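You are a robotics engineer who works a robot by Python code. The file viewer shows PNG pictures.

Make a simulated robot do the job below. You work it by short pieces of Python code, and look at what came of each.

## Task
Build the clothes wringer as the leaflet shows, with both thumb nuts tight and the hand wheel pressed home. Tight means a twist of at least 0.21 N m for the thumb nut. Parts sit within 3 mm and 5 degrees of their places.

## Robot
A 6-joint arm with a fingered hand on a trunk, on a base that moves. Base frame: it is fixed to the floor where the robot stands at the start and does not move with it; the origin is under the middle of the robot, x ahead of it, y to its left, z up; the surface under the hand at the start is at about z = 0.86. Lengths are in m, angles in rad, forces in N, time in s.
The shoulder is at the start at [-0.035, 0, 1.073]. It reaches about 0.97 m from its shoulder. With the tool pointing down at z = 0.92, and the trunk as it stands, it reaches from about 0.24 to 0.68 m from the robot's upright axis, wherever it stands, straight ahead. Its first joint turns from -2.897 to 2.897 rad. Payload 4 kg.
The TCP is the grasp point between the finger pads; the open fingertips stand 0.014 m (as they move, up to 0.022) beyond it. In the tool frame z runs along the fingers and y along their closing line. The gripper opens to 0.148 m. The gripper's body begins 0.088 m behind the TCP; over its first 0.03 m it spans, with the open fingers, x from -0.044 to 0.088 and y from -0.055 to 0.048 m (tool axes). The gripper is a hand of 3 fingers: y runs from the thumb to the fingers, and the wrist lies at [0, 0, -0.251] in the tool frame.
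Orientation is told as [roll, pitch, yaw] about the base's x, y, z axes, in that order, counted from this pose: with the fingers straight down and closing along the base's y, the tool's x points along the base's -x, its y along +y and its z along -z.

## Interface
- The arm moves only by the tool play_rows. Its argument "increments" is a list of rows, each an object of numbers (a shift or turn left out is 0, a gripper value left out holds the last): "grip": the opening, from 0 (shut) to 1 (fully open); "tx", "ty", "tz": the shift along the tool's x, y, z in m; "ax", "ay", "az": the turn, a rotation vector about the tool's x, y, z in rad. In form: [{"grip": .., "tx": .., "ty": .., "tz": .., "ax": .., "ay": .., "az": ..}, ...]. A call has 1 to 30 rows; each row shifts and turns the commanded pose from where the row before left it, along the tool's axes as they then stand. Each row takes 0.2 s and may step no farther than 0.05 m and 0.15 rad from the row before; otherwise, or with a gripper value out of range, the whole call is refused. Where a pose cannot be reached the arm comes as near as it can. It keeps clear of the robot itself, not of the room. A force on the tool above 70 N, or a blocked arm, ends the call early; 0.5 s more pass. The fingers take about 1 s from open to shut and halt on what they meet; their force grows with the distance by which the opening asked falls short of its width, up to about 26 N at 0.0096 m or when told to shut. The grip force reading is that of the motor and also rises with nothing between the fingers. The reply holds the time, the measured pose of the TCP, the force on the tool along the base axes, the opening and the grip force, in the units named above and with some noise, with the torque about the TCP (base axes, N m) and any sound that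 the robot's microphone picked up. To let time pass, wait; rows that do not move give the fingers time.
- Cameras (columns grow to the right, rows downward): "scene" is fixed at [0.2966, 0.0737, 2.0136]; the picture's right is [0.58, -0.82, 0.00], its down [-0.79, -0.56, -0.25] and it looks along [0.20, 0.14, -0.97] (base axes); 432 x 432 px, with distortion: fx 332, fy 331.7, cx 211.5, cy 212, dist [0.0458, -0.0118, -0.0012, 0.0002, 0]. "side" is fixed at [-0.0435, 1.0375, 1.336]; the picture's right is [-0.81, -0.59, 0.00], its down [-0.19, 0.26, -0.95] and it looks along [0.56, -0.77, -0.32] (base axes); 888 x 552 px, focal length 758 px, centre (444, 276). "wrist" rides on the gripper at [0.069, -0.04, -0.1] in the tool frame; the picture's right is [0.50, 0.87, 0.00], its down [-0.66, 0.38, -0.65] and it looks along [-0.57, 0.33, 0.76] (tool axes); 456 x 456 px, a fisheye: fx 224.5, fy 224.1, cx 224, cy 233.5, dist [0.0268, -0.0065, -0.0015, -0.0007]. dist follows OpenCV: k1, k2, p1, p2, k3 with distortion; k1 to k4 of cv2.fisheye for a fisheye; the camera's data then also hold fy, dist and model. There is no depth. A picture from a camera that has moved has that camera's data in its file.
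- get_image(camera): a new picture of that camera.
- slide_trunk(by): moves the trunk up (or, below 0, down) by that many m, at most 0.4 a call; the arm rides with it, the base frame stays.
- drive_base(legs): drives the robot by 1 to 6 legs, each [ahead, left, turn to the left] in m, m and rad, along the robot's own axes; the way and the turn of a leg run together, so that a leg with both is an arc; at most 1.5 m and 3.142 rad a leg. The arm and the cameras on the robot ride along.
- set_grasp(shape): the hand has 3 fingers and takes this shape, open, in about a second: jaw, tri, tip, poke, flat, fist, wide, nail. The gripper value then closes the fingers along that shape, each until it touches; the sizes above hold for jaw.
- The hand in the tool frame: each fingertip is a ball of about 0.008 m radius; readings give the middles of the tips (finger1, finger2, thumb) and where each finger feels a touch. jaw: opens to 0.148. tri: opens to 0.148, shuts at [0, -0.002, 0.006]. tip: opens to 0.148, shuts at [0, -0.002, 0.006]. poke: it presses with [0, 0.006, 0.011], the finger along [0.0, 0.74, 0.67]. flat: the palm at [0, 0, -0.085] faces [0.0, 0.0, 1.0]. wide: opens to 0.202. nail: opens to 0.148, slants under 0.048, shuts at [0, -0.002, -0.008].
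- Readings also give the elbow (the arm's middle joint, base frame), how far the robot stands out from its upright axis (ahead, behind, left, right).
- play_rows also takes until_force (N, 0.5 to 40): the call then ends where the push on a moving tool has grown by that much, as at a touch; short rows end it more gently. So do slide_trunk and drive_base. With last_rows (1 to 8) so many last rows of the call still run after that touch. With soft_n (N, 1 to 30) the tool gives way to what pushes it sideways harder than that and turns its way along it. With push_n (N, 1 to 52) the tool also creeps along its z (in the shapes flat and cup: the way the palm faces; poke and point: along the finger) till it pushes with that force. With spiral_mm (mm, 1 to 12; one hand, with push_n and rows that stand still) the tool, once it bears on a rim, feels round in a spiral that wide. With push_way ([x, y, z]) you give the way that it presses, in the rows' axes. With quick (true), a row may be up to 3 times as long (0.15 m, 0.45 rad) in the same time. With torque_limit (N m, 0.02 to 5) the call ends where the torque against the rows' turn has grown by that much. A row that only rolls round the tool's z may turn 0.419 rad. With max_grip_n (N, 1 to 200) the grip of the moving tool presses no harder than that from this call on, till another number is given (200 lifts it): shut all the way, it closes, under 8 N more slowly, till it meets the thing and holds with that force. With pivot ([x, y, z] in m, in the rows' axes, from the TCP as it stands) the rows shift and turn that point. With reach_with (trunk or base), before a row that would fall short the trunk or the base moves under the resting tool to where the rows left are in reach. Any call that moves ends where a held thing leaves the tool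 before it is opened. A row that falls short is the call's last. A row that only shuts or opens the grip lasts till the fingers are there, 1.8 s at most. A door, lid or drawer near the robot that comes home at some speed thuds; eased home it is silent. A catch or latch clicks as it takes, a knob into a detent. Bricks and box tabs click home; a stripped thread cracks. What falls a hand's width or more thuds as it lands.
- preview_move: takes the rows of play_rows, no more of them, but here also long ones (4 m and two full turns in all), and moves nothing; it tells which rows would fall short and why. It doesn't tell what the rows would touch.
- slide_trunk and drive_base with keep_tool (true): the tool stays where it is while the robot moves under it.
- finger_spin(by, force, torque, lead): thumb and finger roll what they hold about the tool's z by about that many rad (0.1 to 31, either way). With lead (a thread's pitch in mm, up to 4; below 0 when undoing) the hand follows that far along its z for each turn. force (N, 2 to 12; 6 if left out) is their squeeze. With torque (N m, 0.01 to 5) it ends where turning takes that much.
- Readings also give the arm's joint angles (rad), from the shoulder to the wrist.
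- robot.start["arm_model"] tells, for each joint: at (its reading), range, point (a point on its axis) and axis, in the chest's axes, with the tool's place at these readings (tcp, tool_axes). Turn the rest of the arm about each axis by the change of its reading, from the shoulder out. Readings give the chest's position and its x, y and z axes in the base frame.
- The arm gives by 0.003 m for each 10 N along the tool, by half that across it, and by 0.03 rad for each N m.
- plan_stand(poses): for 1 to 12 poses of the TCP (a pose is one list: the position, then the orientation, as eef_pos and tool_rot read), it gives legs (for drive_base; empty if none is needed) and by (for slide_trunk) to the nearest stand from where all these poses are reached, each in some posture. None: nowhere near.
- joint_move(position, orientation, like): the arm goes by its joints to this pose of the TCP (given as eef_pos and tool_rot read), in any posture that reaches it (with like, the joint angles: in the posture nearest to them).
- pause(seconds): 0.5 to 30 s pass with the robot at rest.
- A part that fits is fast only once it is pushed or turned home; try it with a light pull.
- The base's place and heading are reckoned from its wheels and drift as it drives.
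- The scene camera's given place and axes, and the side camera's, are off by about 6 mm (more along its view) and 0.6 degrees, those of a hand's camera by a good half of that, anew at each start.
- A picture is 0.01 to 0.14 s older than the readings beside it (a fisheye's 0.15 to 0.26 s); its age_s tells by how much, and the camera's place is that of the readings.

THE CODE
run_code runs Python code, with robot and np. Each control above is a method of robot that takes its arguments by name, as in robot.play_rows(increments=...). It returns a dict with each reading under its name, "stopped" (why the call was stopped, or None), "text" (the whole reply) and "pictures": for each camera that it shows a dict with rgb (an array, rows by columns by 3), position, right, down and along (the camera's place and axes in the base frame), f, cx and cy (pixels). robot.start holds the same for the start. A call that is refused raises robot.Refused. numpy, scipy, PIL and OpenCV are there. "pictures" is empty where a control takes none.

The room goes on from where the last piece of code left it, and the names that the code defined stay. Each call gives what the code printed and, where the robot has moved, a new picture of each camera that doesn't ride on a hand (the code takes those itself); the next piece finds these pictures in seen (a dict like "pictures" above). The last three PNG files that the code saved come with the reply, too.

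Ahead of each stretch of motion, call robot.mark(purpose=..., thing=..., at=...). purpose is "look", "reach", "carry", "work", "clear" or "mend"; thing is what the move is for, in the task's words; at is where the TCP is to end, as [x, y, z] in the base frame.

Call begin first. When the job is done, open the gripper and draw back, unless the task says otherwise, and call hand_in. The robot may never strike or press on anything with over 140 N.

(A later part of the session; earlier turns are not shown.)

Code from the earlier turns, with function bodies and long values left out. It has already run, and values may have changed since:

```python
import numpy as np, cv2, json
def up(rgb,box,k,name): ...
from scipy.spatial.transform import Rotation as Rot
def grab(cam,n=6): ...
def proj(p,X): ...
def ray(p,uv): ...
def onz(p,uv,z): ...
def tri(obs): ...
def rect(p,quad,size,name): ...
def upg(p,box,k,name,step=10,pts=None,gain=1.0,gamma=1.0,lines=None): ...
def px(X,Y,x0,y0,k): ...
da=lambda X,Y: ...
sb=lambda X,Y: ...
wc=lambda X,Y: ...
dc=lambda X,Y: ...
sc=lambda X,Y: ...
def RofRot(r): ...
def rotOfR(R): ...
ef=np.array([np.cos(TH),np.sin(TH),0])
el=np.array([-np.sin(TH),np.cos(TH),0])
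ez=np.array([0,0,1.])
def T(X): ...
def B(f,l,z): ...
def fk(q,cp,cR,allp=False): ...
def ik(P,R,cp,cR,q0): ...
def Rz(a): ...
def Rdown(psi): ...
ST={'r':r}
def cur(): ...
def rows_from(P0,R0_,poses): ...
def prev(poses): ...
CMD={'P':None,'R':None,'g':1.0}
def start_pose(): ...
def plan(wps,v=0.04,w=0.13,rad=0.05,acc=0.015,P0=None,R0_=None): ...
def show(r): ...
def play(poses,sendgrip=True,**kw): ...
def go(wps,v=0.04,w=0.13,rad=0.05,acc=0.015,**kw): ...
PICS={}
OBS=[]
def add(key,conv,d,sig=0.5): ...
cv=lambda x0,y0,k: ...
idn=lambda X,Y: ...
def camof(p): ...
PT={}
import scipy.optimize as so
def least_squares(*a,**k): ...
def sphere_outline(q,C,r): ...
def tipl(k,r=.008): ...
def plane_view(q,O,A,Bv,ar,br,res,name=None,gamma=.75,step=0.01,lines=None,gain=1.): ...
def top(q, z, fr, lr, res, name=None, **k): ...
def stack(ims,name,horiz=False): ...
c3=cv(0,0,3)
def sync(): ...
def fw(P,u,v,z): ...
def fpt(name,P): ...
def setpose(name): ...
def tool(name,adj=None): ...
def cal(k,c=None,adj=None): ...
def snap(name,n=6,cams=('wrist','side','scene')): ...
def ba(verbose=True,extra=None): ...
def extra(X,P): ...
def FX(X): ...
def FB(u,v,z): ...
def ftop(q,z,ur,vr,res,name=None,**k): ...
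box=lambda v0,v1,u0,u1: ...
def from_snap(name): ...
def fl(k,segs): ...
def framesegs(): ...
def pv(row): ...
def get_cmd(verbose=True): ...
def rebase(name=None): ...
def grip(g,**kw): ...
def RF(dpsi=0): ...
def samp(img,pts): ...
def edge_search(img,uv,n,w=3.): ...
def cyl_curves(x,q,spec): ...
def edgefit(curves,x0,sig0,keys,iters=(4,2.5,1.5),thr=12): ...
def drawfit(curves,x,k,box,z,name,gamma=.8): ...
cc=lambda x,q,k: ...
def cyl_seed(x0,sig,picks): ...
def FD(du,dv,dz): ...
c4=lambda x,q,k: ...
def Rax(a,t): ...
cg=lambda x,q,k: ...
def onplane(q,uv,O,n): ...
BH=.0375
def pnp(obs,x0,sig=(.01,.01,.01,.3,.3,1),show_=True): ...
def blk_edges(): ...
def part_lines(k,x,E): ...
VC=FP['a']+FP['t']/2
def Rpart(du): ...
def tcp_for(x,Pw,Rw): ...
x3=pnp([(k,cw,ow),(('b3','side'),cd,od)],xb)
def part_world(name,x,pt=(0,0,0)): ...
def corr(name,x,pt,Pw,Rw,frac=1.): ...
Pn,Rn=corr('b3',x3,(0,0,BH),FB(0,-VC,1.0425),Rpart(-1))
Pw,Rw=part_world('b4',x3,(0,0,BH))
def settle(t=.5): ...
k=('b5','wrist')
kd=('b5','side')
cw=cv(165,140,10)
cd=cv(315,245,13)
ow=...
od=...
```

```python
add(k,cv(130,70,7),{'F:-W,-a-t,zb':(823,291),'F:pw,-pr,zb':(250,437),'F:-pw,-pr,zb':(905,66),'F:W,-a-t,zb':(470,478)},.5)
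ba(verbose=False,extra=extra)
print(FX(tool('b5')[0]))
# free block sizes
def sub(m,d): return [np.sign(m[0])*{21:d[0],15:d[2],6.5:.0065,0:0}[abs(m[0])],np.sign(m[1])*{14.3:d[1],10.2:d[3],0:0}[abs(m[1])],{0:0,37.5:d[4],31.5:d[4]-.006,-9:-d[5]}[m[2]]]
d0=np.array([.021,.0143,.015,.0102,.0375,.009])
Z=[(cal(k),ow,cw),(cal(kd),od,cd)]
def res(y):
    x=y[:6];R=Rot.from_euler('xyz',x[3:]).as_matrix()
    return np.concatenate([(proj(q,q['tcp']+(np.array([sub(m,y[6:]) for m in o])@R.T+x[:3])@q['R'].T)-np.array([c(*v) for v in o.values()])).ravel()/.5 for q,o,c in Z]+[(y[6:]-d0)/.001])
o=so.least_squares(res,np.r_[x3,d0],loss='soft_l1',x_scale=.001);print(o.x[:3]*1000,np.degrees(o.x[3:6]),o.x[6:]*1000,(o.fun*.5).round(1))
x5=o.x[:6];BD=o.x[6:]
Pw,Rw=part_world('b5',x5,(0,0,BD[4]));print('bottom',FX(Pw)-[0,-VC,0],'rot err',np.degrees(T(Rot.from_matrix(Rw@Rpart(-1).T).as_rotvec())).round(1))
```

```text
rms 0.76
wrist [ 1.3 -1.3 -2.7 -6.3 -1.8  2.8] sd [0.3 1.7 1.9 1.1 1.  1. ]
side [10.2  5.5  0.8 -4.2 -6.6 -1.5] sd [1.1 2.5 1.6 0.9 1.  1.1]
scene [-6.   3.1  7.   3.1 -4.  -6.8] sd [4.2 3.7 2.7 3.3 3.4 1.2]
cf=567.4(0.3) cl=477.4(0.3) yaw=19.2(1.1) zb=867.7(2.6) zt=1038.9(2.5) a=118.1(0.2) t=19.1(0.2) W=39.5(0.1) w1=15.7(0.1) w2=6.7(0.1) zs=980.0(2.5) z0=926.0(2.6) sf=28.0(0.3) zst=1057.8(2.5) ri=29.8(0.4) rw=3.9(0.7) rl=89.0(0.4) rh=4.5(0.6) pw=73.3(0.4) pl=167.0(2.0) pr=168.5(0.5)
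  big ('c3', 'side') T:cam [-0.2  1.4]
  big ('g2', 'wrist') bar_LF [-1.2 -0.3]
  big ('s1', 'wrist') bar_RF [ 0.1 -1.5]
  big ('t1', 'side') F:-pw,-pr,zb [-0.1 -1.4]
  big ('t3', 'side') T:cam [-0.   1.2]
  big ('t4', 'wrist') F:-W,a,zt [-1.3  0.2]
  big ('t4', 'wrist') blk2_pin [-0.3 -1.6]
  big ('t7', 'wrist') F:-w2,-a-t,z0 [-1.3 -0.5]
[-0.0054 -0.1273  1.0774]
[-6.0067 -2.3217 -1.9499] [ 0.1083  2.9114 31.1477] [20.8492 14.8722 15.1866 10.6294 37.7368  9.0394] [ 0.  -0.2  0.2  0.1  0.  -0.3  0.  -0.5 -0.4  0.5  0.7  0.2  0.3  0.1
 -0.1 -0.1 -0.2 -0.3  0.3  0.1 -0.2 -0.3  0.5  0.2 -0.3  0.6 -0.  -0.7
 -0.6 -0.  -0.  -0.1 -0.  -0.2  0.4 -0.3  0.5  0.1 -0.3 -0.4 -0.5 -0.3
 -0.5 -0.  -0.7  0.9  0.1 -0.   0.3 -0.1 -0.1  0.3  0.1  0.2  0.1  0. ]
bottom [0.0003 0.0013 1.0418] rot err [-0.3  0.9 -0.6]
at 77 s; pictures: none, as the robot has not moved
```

```python
BH=.0377
Pn,Rn=corr('b5',x5,(0,0,BH),FB(0,-VC,1.0412),Rpart(-1),frac=.8)
poses=[(Pn,Rn,None),(Pn,Rn,None)]+[(Pn-ez*z,Rn,None) for z in np.arange(.002,.0221,.002)]
r=play(poses,sendgrip=False,until_force=3)
settle()
p=snap('b6');rebase('b6');print(FX(tool('b6')[0]))
Pw,Rw=part_world('b6',x5,(0,0,BH));print('bottom',FX(Pw)-[0,-VC,0])
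upg(PICS['b6','wrist'],(165,140,285,270),9,'c.png',step=20,gamma=.7)
upg(PICS['b6','side'],(315,255,405,335),13,'b.png',gamma=.7)
```

```text
t 79.6 stopped stopped in row 10: the force on the tool changed by as much as was asked; the commanded pose now lies on the row's line, as far along as the tool got TCP(flz) [0.5621 0.3477 1.0657] rot [-1.2  -2.18 31.76] F(flz) [-0.4  1.8 -0.3] M [ 0.051 -0.001  0.02 ]
   opening: 0.0326 | grasp_force: 11.9 | fingertips: [[0.0144, 0.0082, 0.0016], [-0.0204, 0.012, 0.0052], [0.001, -0.0227, 0.0055]] | touch: [[0.0079, 0.004, 0.003], [-0.0181, 0.0081, 0.0049], [-0.0036, -0.0183, 0.005]] | joint angles: [-0.654, 0.124, 0.0, 1.737, -0.141, 1.115, -1.45] | joints allow a turn about the tool's z of: [4.363, -1.571] | stopped in row 10: the force on the tool changed by as much as was asked; the commanded pose now lies on the row's line, as far along as the tool got | trunk [-0.225, 0.092]
t 80.1 stopped None TCP(flz) [0.5623 0.3475 1.0656] rot [-1.2  -2.18 31.76] F(flz) [-0.6  1.9  0.9] M [0.055 0.018 0.02 ]
   mean force: [-0.68, 1.64, -0.19] | opening: 0.0329 | grasp_force: 12.1 | fingertips: [[0.0144, 0.0082, 0.0016], [-0.0204, 0.012, 0.0052], [0.001, -0.0227, 0.0055]] | touch: [[0.0079, 0.0041, 0.0037], [-0.0181, 0.0083, 0.005], [-0.003, -0.0175, 0.0049]] | joint angles: [-0.653, 0.124, 0.0, 1.737, -0.14, 1.115, -1.452] | trunk [-0.225, 0.092]
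b6 pose [0.5629 0.3476 1.0659] [-1.16 -2.13 31.76]
cmd [0.563  0.3482 1.0647] [-1.47 -2.22 31.98] fit 0.0012
  measured-commanded [-0.2 -0.6  1.2] [ 0.21  0.24 -0.21]
[-0.007  -0.1297  1.0659]
bottom [-0.0011 -0.0009  1.0304]
at 80 s; pictures: scene, side, c.png, b.png
```

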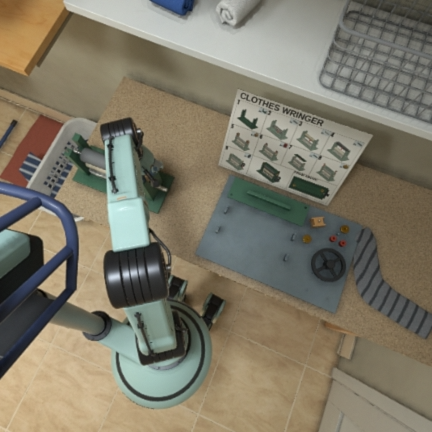

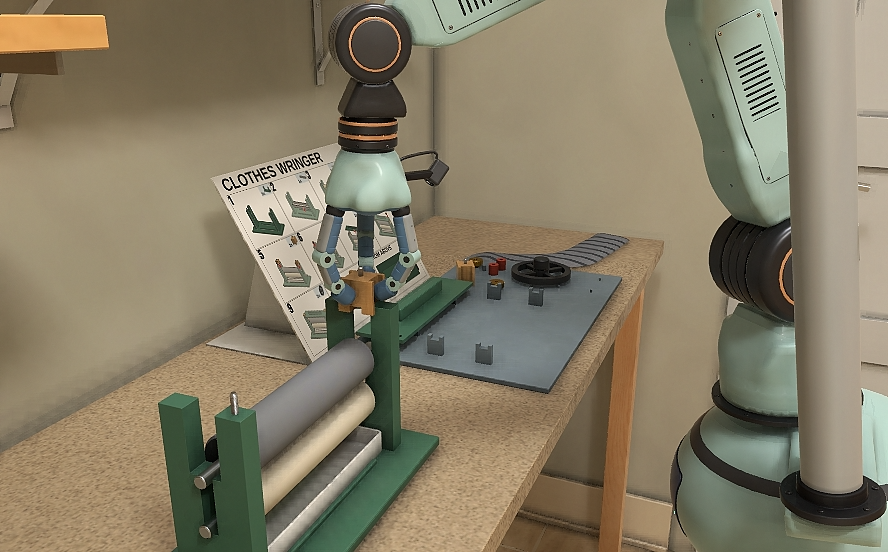

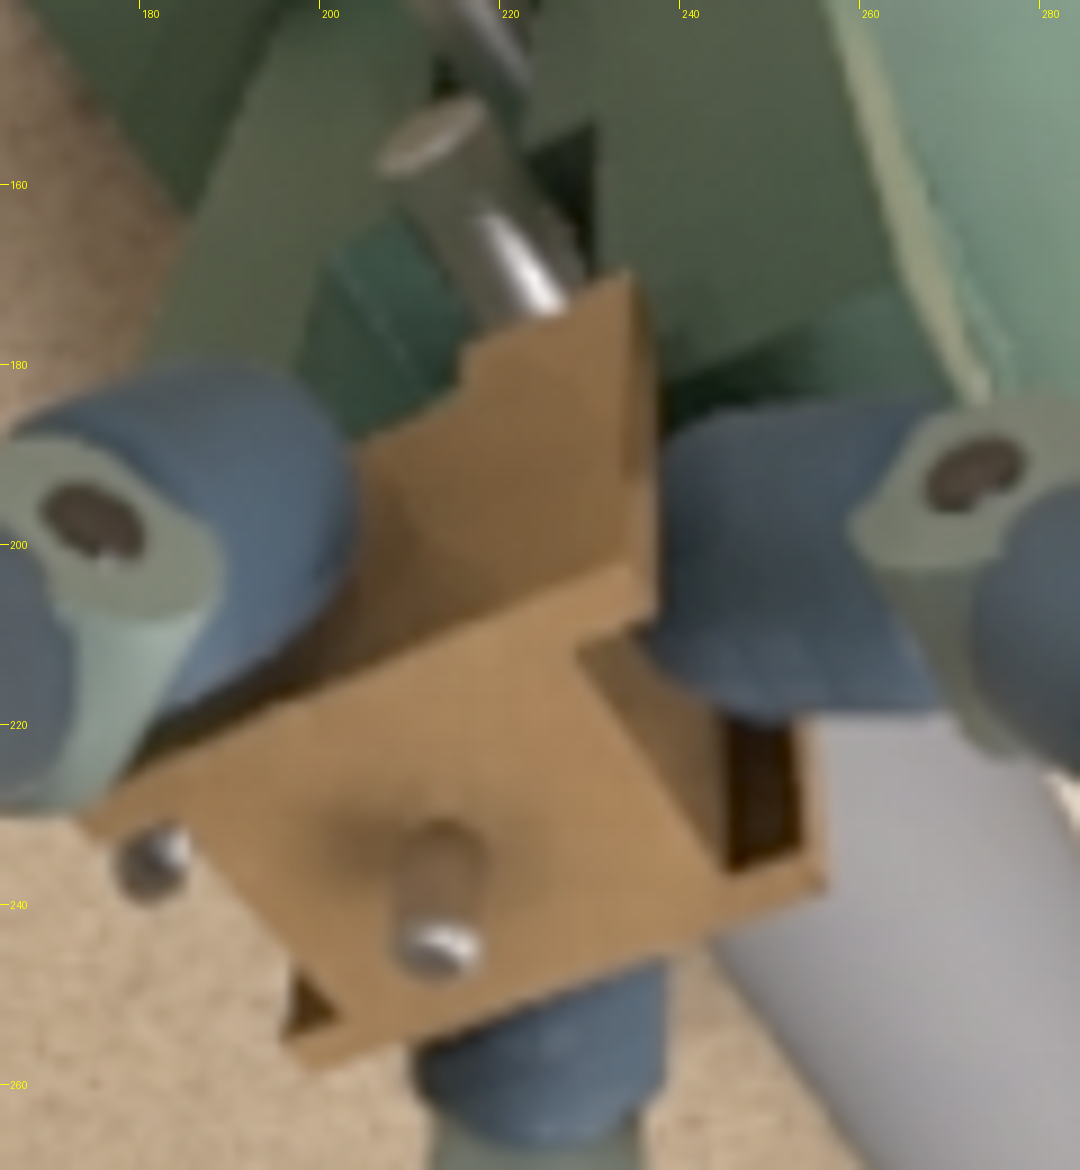

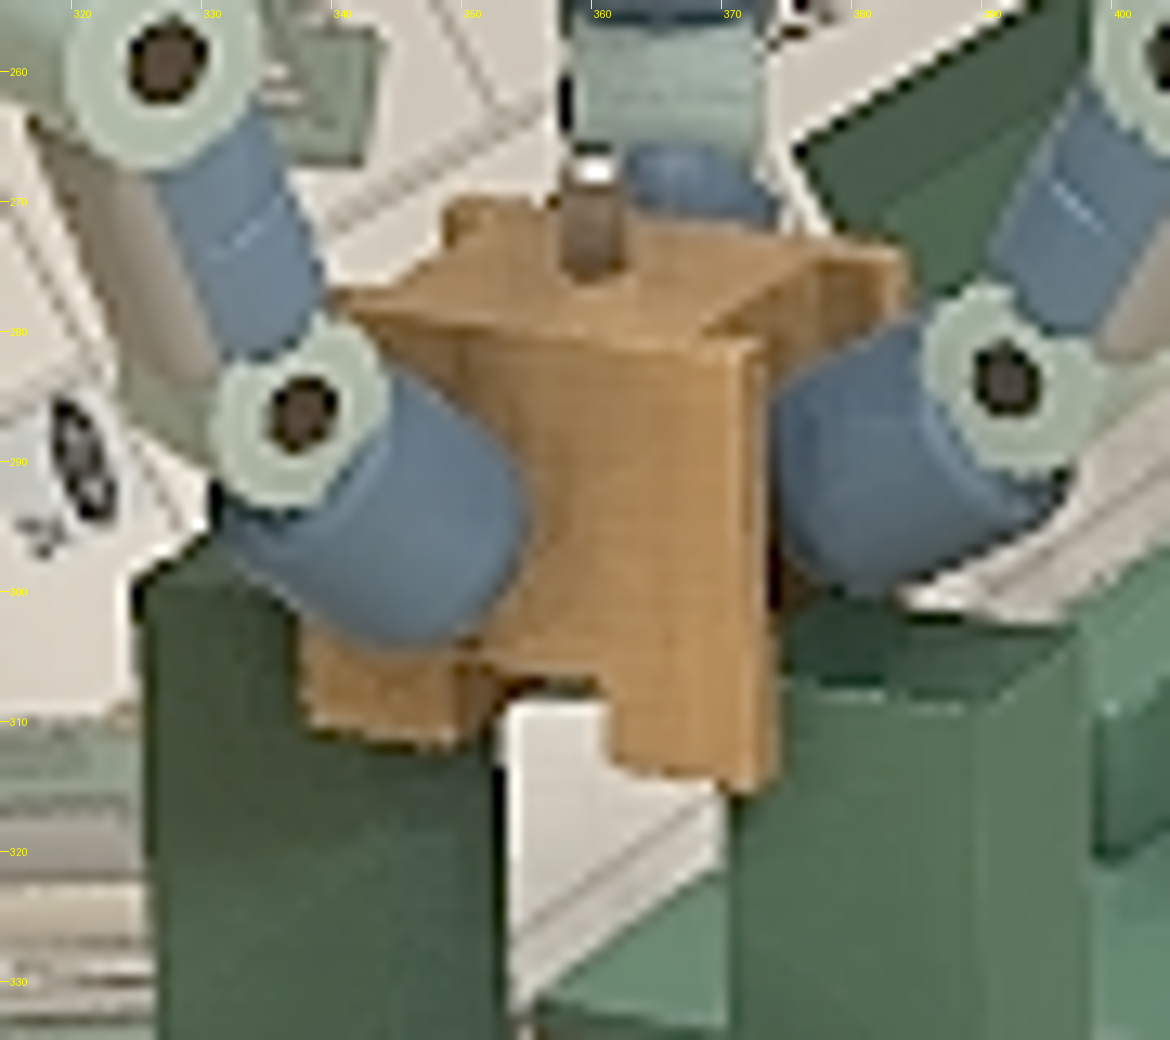

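```python
Pn,Rn=CMD['P']+FD(0,.0008,0),CMD['R']
poses=[(Pn-ez*z,Rn,None) for z in np.arange(.001,.0101,.0015)]
r=play(poses,sendgrip=False,until_force=4)
p=snap('b7');rebase('b7');print(FX(tool('b7')[0]))
Pw,Rw=part_world('b7',x5,(0,0,BH));print('bottom',FX(Pw)-[0,-VC,0])
upg(PICS['b7','side'],(315,255,405,335),13,'b.png',gamma=.7)
```

```text
t 82.2 stopped stopped in row 7: the force on the tool changed by as much as was asked; the commanded pose now lies on the row's line, as far along as the tool got TCP(flz) [0.5622 0.3479 1.0577] rot [-1.2  -2.18 31.76] F(flz) [0.2 1.  2. ] M [0.021 0.047 0.   ]
   opening: 0.032 | grasp_force: 12.2 | fingertips: [[0.012, 0.0078, 0.0015], [-0.0208, 0.0122, 0.0049], [0.0008, -0.0225, 0.0051]] | touch: [[0.0095, 0.0053, 0.0063], [-0.0185, 0.008, 0.005], [-0.003, -0.0179, 0.0051]] | joint angles: [-0.654, 0.131, 0.0, 1.749, -0.141, 1.096, -1.447] | joints allow a turn about the tool's z of: [4.363, -1.571] | stopped in row 7: the force on the tool changed by as much as was asked; the commanded pose now lies on the row's line, as far along as the tool got | trunk [-0.225, 0.092]
b7 pose [0.5626 0.3485 1.0579] [-1.2  -2.14 31.73]
cmd [0.5633 0.3486 1.0564] [-1.47 -2.22 31.99] fit 0.001
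  measured-commanded [-0.7 -0.1  1.5] [ 0.19  0.21 -0.24]
[-0.0072 -0.1288  1.0579]
bottom [-0.0013  0.      1.0224]
at 82 s; pictures: scene, side, b.png
```

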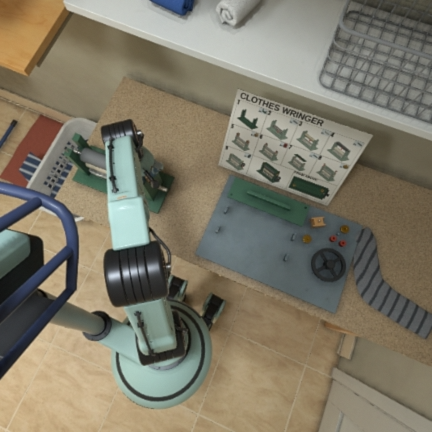

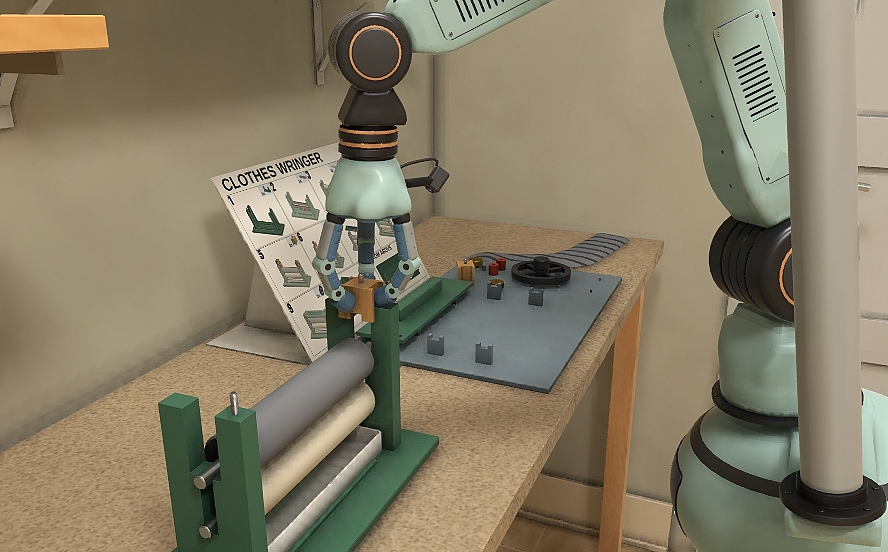

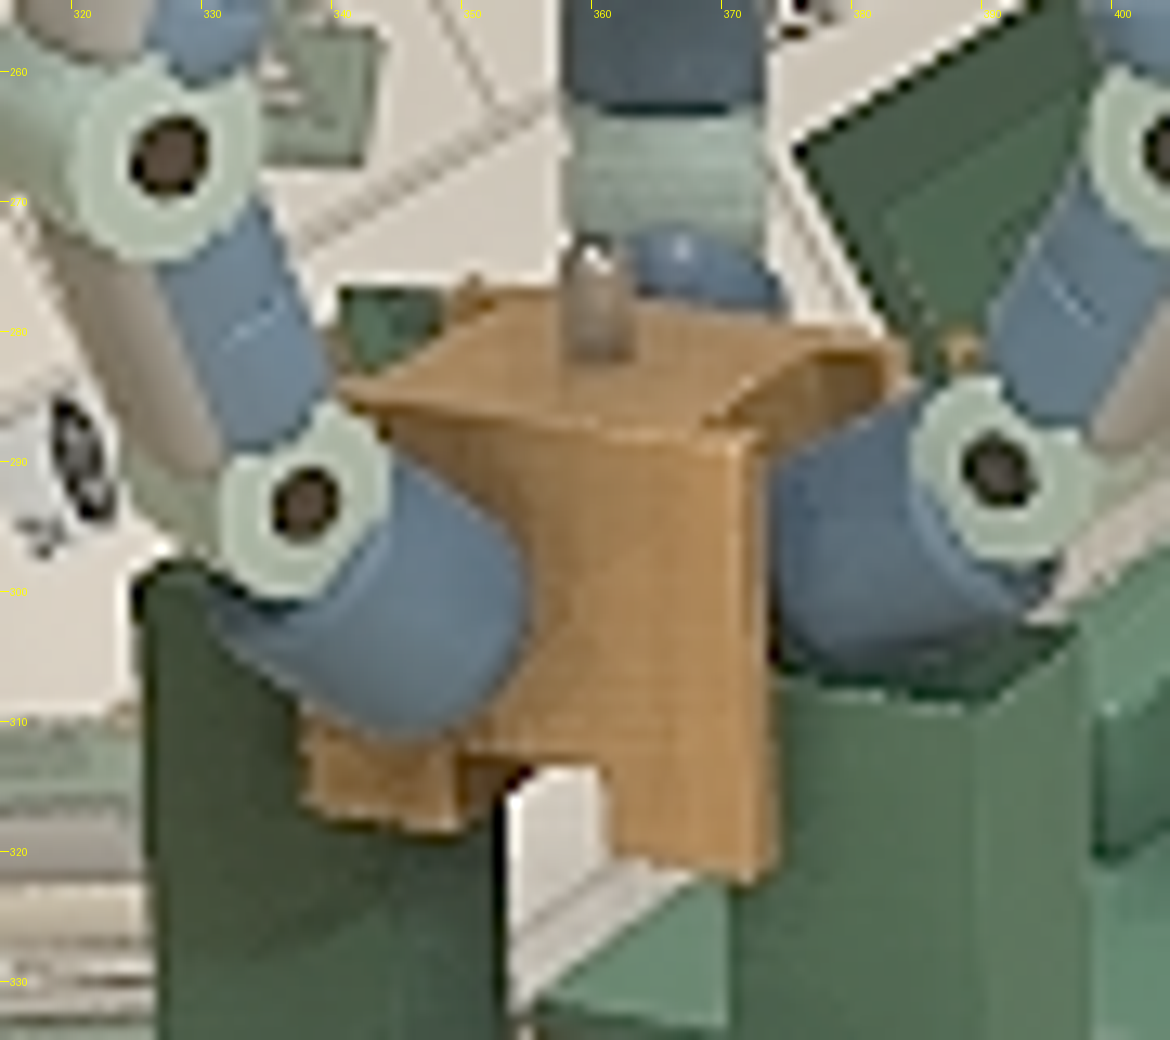

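```python
robot.mark(purpose='clear',thing='bearing block',at=list(CMD['P']+.035*ez))
Pn,Rn=CMD['P'].copy(),CMD['R']
r=play([(Pn+.001*ez,Rn,.24),(Pn+.002*ez,Rn,.3),(Pn+.004*ez,Rn,.36),(Pn+.010*ez,Rn,.4),(Pn+.022*ez,Rn,.4),(Pn+.034*ez,Rn,.4),(Pn+.04*ez,Rn,.4),(Pn+.04*ez,Rn,.4),(Pn+.04*ez,Rn,.4)])
p=snap('b8');rebase('b8')
upg(PICS['b8','wrist'],(150,100,300,250),8,'c.png',step=20,gamma=.7)
upg(PICS['b8','side'],(315,270,405,370),11,'b.png',gamma=.7)
```

```text
t 84.4 stopped None TCP(flz) [0.5617 0.3482 1.0986] rot [-1.32 -2.18 31.65] F(flz) [ 0.5  0.6 -0.4] M [-0.008  0.012 -0.01 ]
   mean force: [0.09, 0.12, 0.09] | opening: 0.0595 | grasp_force: 0.0 | fingertips: [[0.032, 0.018, 0.0062], [-0.0329, 0.019, 0.0065], [0.0001, -0.037, 0.0059]] | joint angles: [-0.667, 0.103, 0.0, 1.669, -0.138, 1.204, -1.45] | joints allow a turn about the tool's z of: [4.363, -1.571] | trunk [-0.225, 0.092]
b8 pose [0.5622 0.3487 1.0982] [-1.26 -2.17 31.63]
cmd [0.563  0.3484 1.097 ] [-1.48 -2.22 31.99] fit 0.0006
  measured-commanded [-0.7  0.4  1.3] [ 0.16  0.16 -0.35]
at 84 s; pictures: scene, side, c.png, b.png
```

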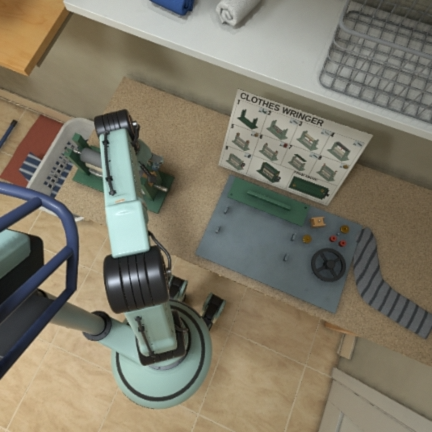

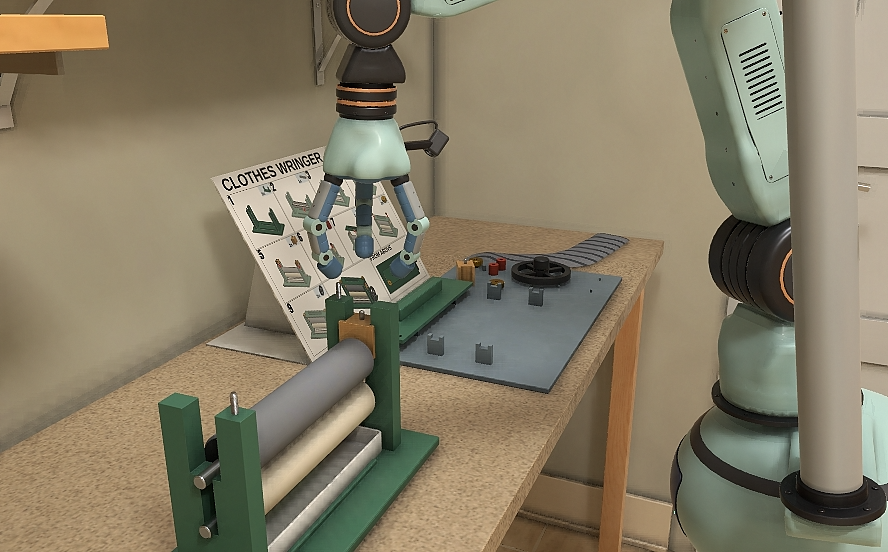

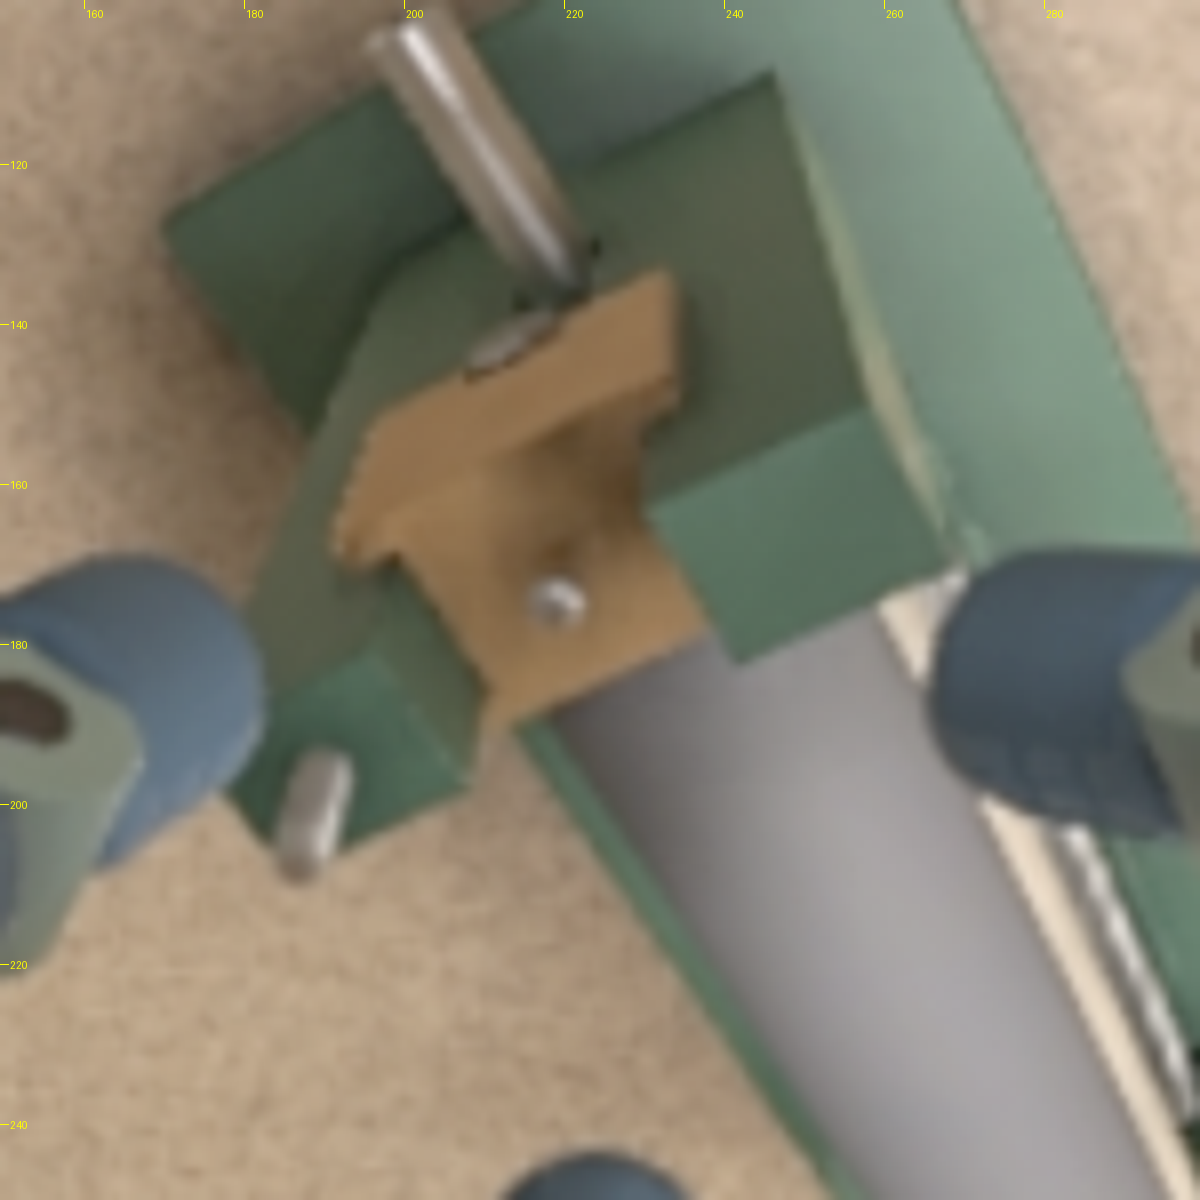

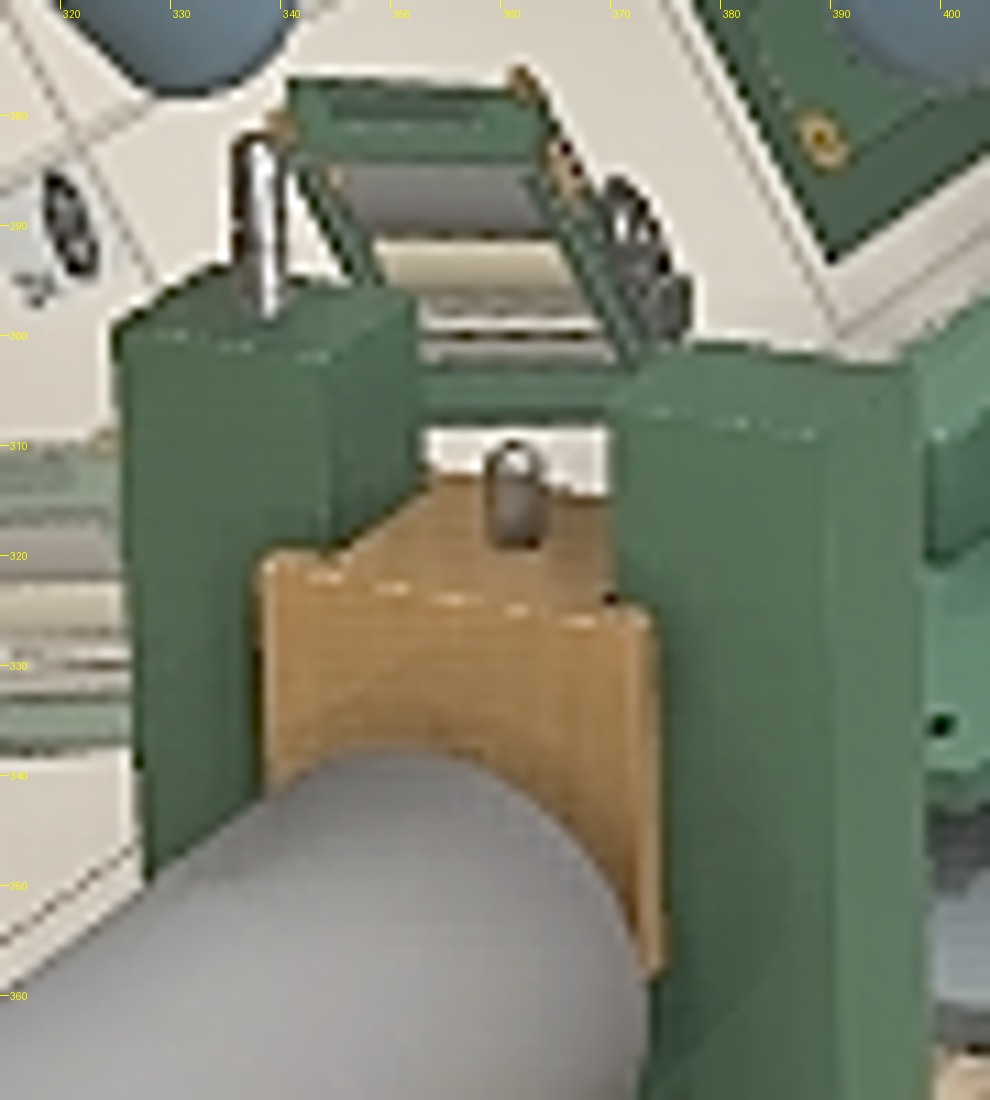

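```python
k=('b8','wrist');cw=cv(150,100,8)
add(k,cw,{'pinR':(557,606),'F:-W,-a-t,zt':(868,405),'F:-w1,-a-t,zt':(645,512),'F:-w1,-a,zt':(740,667),'F:w1,-a,zt':(472,790),'F:W,-a-t,zt':(218,735-20),'F:sf,-a-t/2,zst':(300,862),'F:-W,-a-t,zb':(773,68),'F:pw,-pr,zb':(158,222)},.5)
OBS[:]=[o for o in OBS if not(o[0]==k and o[1]=='F:W,-a-t,zt')]
add(('b8','side'),cv(315,270,11),{'pinR':(514,450)},.5)
ba(verbose=['pinR'],extra=extra);print(FX(PT['pinR']))
def dirv(a): return np.cos(a)*ef+np.sin(a)*el
def lean(R,toward,ang):  # tip the wrist towards a horizontal direction
    return Rax(np.cross(ez,toward),ang)@R
a2=np.radians(-61);d2=dirv(a2)
Rb=lean(Rdown(a2-np.radians(30)),-d2,np.radians(8))
C2=B(.680,-.2194,0);Pb=C2+d2*.0058+.904*ez
robot.mark(purpose='reach',thing='bearing block',at=list(Pb))
Ph=Pb-Rb[:,2]*.042
r=go([(B(.58,.2,1.11),Rdown(0),None),(Ph-Rb[:,2]*.07,Rb,.36),(Ph,Rb,.36)],v=.045,rad=.06)
settle()
p=snap('d1');rebase('d1')
upg(p,(0,0,456,456),3,'c.png',step=20,gamma=.7)
stack([top(('d1','wrist'),.9008,(.64,.72),(-.18,-.26),.0001)],'a.png')
```

```text
rms 0.76
wrist [ 1.1 -1.4 -2.5 -6.3 -1.6  2.7] sd [0.3 1.6 1.9 1.  1.  1. ]
side [10.3  5.9  1.1 -4.1 -6.6 -1.6] sd [1.  2.5 1.5 0.9 1.  1.1]
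scene [-5.9  3.2  7.4  3.  -4.  -6.9] sd [4.2 3.7 2.7 3.3 3.4 1.2]
cf=567.2(0.3) cl=477.3(0.3) yaw=19.3(1.1) zb=867.5(2.6) zt=1038.6(2.5) a=118.0(0.2) t=19.2(0.2) W=39.4(0.1) w1=15.8(0.1) w2=6.7(0.1) zs=979.7(2.5) z0=925.7(2.5) sf=27.8(0.3) zst=1057.1(2.5) ri=29.7(0.4) rw=3.9(0.7) rl=89.0(0.4) rh=4.5(0.6) pw=73.3(0.3) pl=166.9(2.0) pr=168.6(0.5)
pinR [0.5698 0.3494 1.0278] [0.5 0.5 2.6]
  big ('c3', 'side') T:cam [-0.2  1.4]
  big ('g2', 'wrist') bar_LF [-1.2 -0.3]
  big ('s1', 'wrist') bar_RF [ 0.1 -1.5]
  big ('t1', 'side') F:-pw,-pr,zb [-0.1 -1.4]
  big ('t3', 'side') T:cam [-0.   1.3]
  big ('t4', 'wrist') F:-W,a,zt [-1.4  0.2]
  big ('t4', 'wrist') blk2_pin [-0.3 -1.6]
  big ('t7', 'wrist') F:-w2,-a-t,z0 [-1.3 -0.4]
[ 0.0001 -0.1278  1.0278]
t 89.1 stopped None TCP(flz) [ 0.6794 -0.2193  0.9451] rot [  4.01  -6.82 -91.37] F(flz) [ 0.4 -0.5  0.5] M [0.031 0.003 0.   ]
   opening: 0.054 | grasp_force: 0.1 | fingertips: [[0.0299, 0.0169, 0.006], [-0.0303, 0.0184, 0.0056], [-0.0002, -0.035, 0.0058]] | joint angles: [0.511, 0.531, 0.0, 1.436, 0.016, 0.906, -0.52] | joints allow a turn about the tool's z of: [3.491, -2.443] | trunk [-0.225, 0.092]
t 89.6 stopped None TCP(flz) [ 0.6794 -0.2193  0.9449] rot [  4.01  -6.82 -91.37] F(flz) [ 0.7  0.2 -0.2] M [ 0.011 -0.043  0.04 ]
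   mean force: [0.33, 0.02, 0.13] | opening: 0.054 | grasp_force: 0.0 | fingertips: [[0.0299, 0.0169, 0.006], [-0.0303, 0.0184, 0.0056], [-0.0002, -0.035, 0.0058]] | joint angles: [0.511, 0.531, 0.0, 1.436, 0.016, 0.906, -0.52] | trunk [-0.225, 0.092]
d1 pose [ 0.6795 -0.2193  0.9452] [  4.07  -6.88 -91.38]
cmd [ 0.6799 -0.2194  0.9453] [  4.06  -6.93 -91.27] fit 0.0008
  measured-commanded [-0.5  0.1 -0.1] [ 0.05 -0.   -0.12]
at 90 s; pictures: scene, side, c.png, a.png
```

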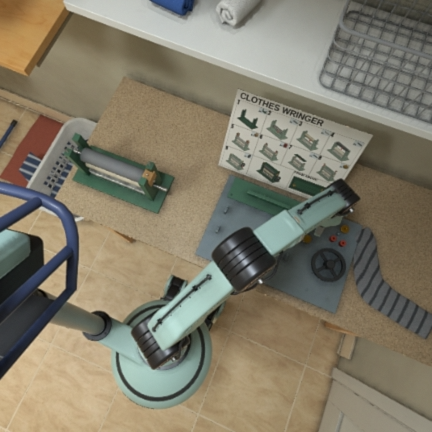

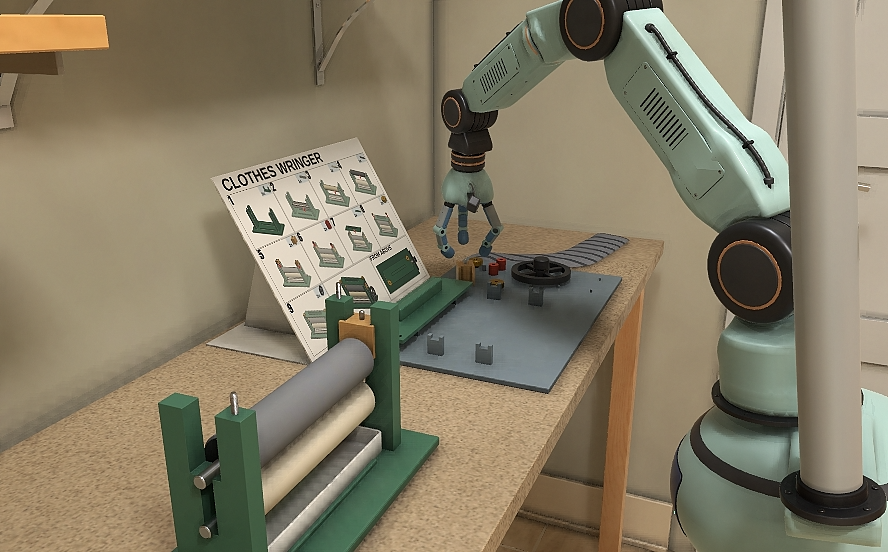

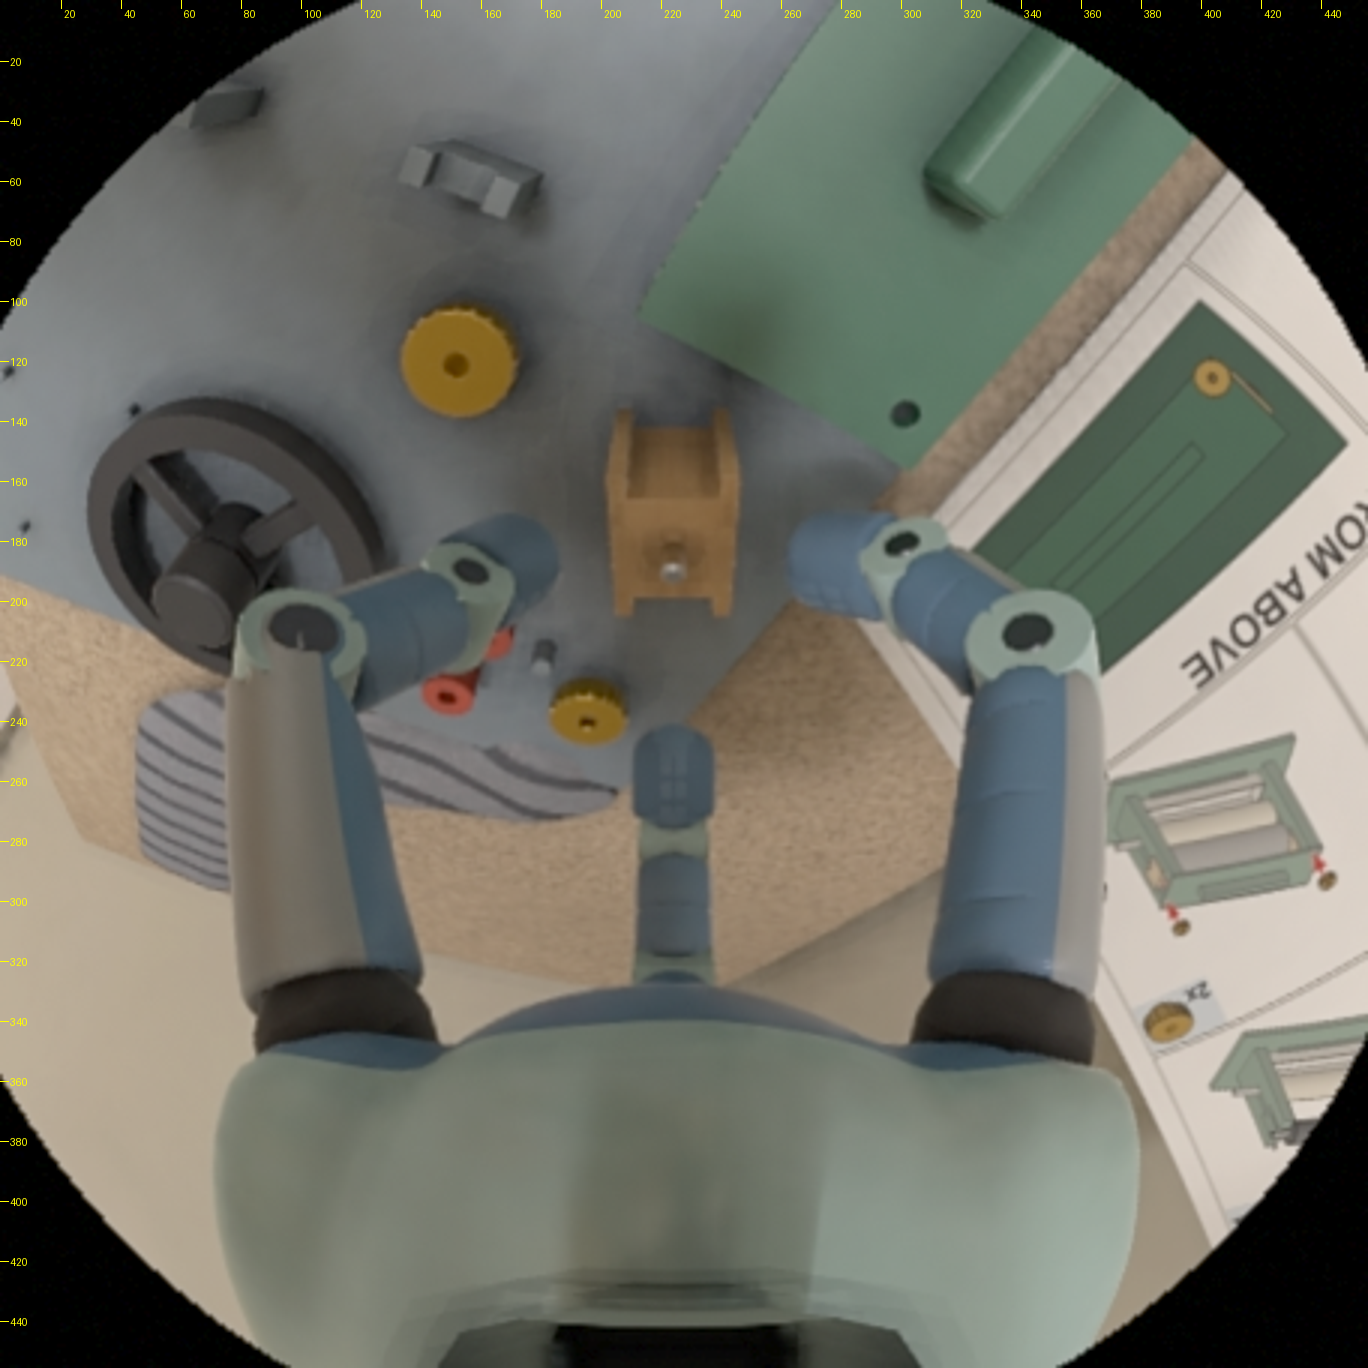

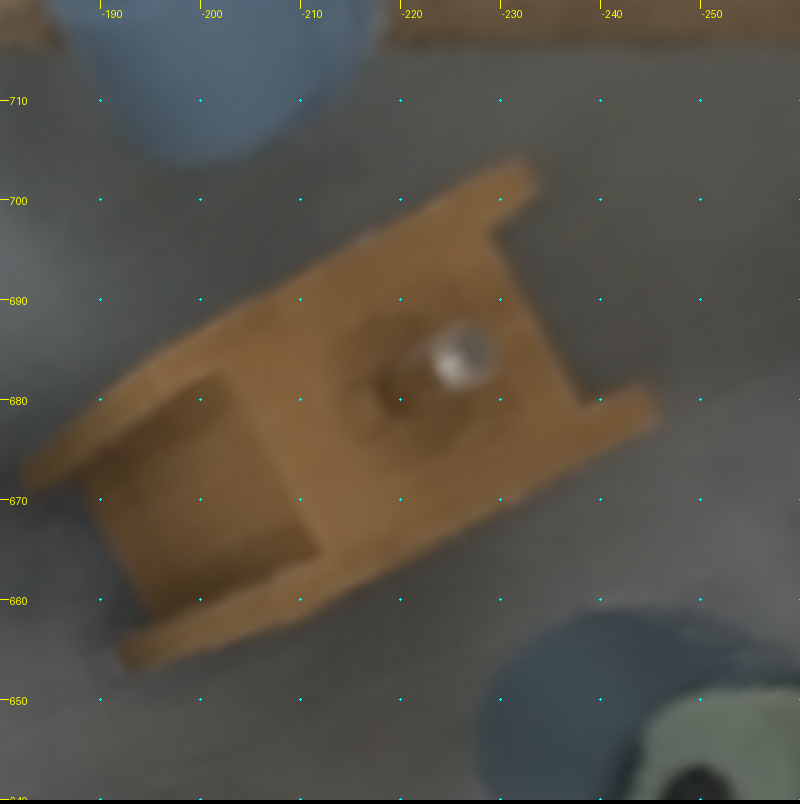

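```python
add(('d1','wrist'),c3,{'holeR':(905,413),'nut1':(456,365),'nut2':(589,722),'red2':(447,696),'blk2_pin':(673,572),'leaf_nutL':(1212,377),'bar_RF':(636,318),'bar_RB':(912,472),'wheel':(190,612)},.5)
C2=B(.681,-.2205,0);Pb=C2+d2*.0058+.9035*ez
r=go([(Pb-Rb[:,2]*.025,Rb,None),(Pb,Rb,None)],v=.012,acc=.008,rad=.005)
if not r['stopped']: grip(0.1,max_grip_n=12)
settle()
p=snap('d2');rebase('d2')
upg(p,(165,140,285,270),10,'c.png',step=20,gamma=.7)
```

```text
t 91.0 stopped None TCP(flz) [ 0.6831 -0.2256  0.9039] rot [  4.01  -6.82 -91.37] F(flz) [-0.7 -1.1  0.6] M [-0.017  0.014  0.02 ]
   opening: 0.054 | grasp_force: 0.1 | fingertips: [[0.0299, 0.0169, 0.006], [-0.0303, 0.0184, 0.0056], [-0.0002, -0.035, 0.0058]] | joint angles: [0.511, 0.602, 0.0, 1.436, 0.016, 0.834, -0.522] | joints allow a turn about the tool's z of: [3.491, -2.443] | trunk [-0.225, 0.092]
t 92.3 stopped None TCP(flz) [ 0.6836 -0.2256  0.9037] rot [  4.01  -6.82 -91.37] F(flz) [ 0.3 -0.8 -1.2] M [ 0.016  0.027 -0.04 ]
   mean force: [-0.26, 0.16, 0.17] | opening: 0.0304 | grasp_force: 8.7 | fingertips: [[0.0181, 0.0133, 0.0057], [-0.0138, 0.0083, 0.0015], [0.0, -0.0224, 0.0056]] | touch: [[0.0162, 0.009, 0.0057], [-0.0078, 0.0047, 0.0015], [0.0022, -0.0175, 0.0049]] | joint angles: [0.511, 0.604, 0.0, 1.435, 0.016, 0.834, -0.522] | joints allow a turn about the tool's z of: [3.491, -2.443] | trunk [-0.225, 0.092]
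t 92.8 stopped None TCP(flz) [ 0.6836 -0.2256  0.9037] rot [  4.01  -6.82 -91.37] F(flz) [ 0.   0.5 -0.5] M [-0.012 -0.008 -0.04 ]
   mean force: [0.05, 0.28, -0.54] | opening: 0.0309 | grasp_force: 8.7 | fingertips: [[0.0191, 0.0132, 0.006], [-0.0129, 0.0075, 0.0029], [0.0, -0.0224, 0.0056]] | touch: [[0.0154, 0.008, 0.0055], [-0.0072, 0.0045, 0.0018], [0.0019, -0.0193, 0.0061]] | joint angles: [0.511, 0.604, 0.0, 1.435, 0.016, 0.834, -0.522] | trunk [-0.225, 0.092]
d2 pose [ 0.6844 -0.2261  0.9035] [  4.01  -6.87 -91.36]
cmd [ 0.6838 -0.2257  0.9034] [  4.02  -6.92 -91.23] fit 0.0011
  measured-commanded [ 0.7 -0.4  0.1] [ 0.05  0.01 -0.13]
at 93 s; pictures: scene, side, c.png
```

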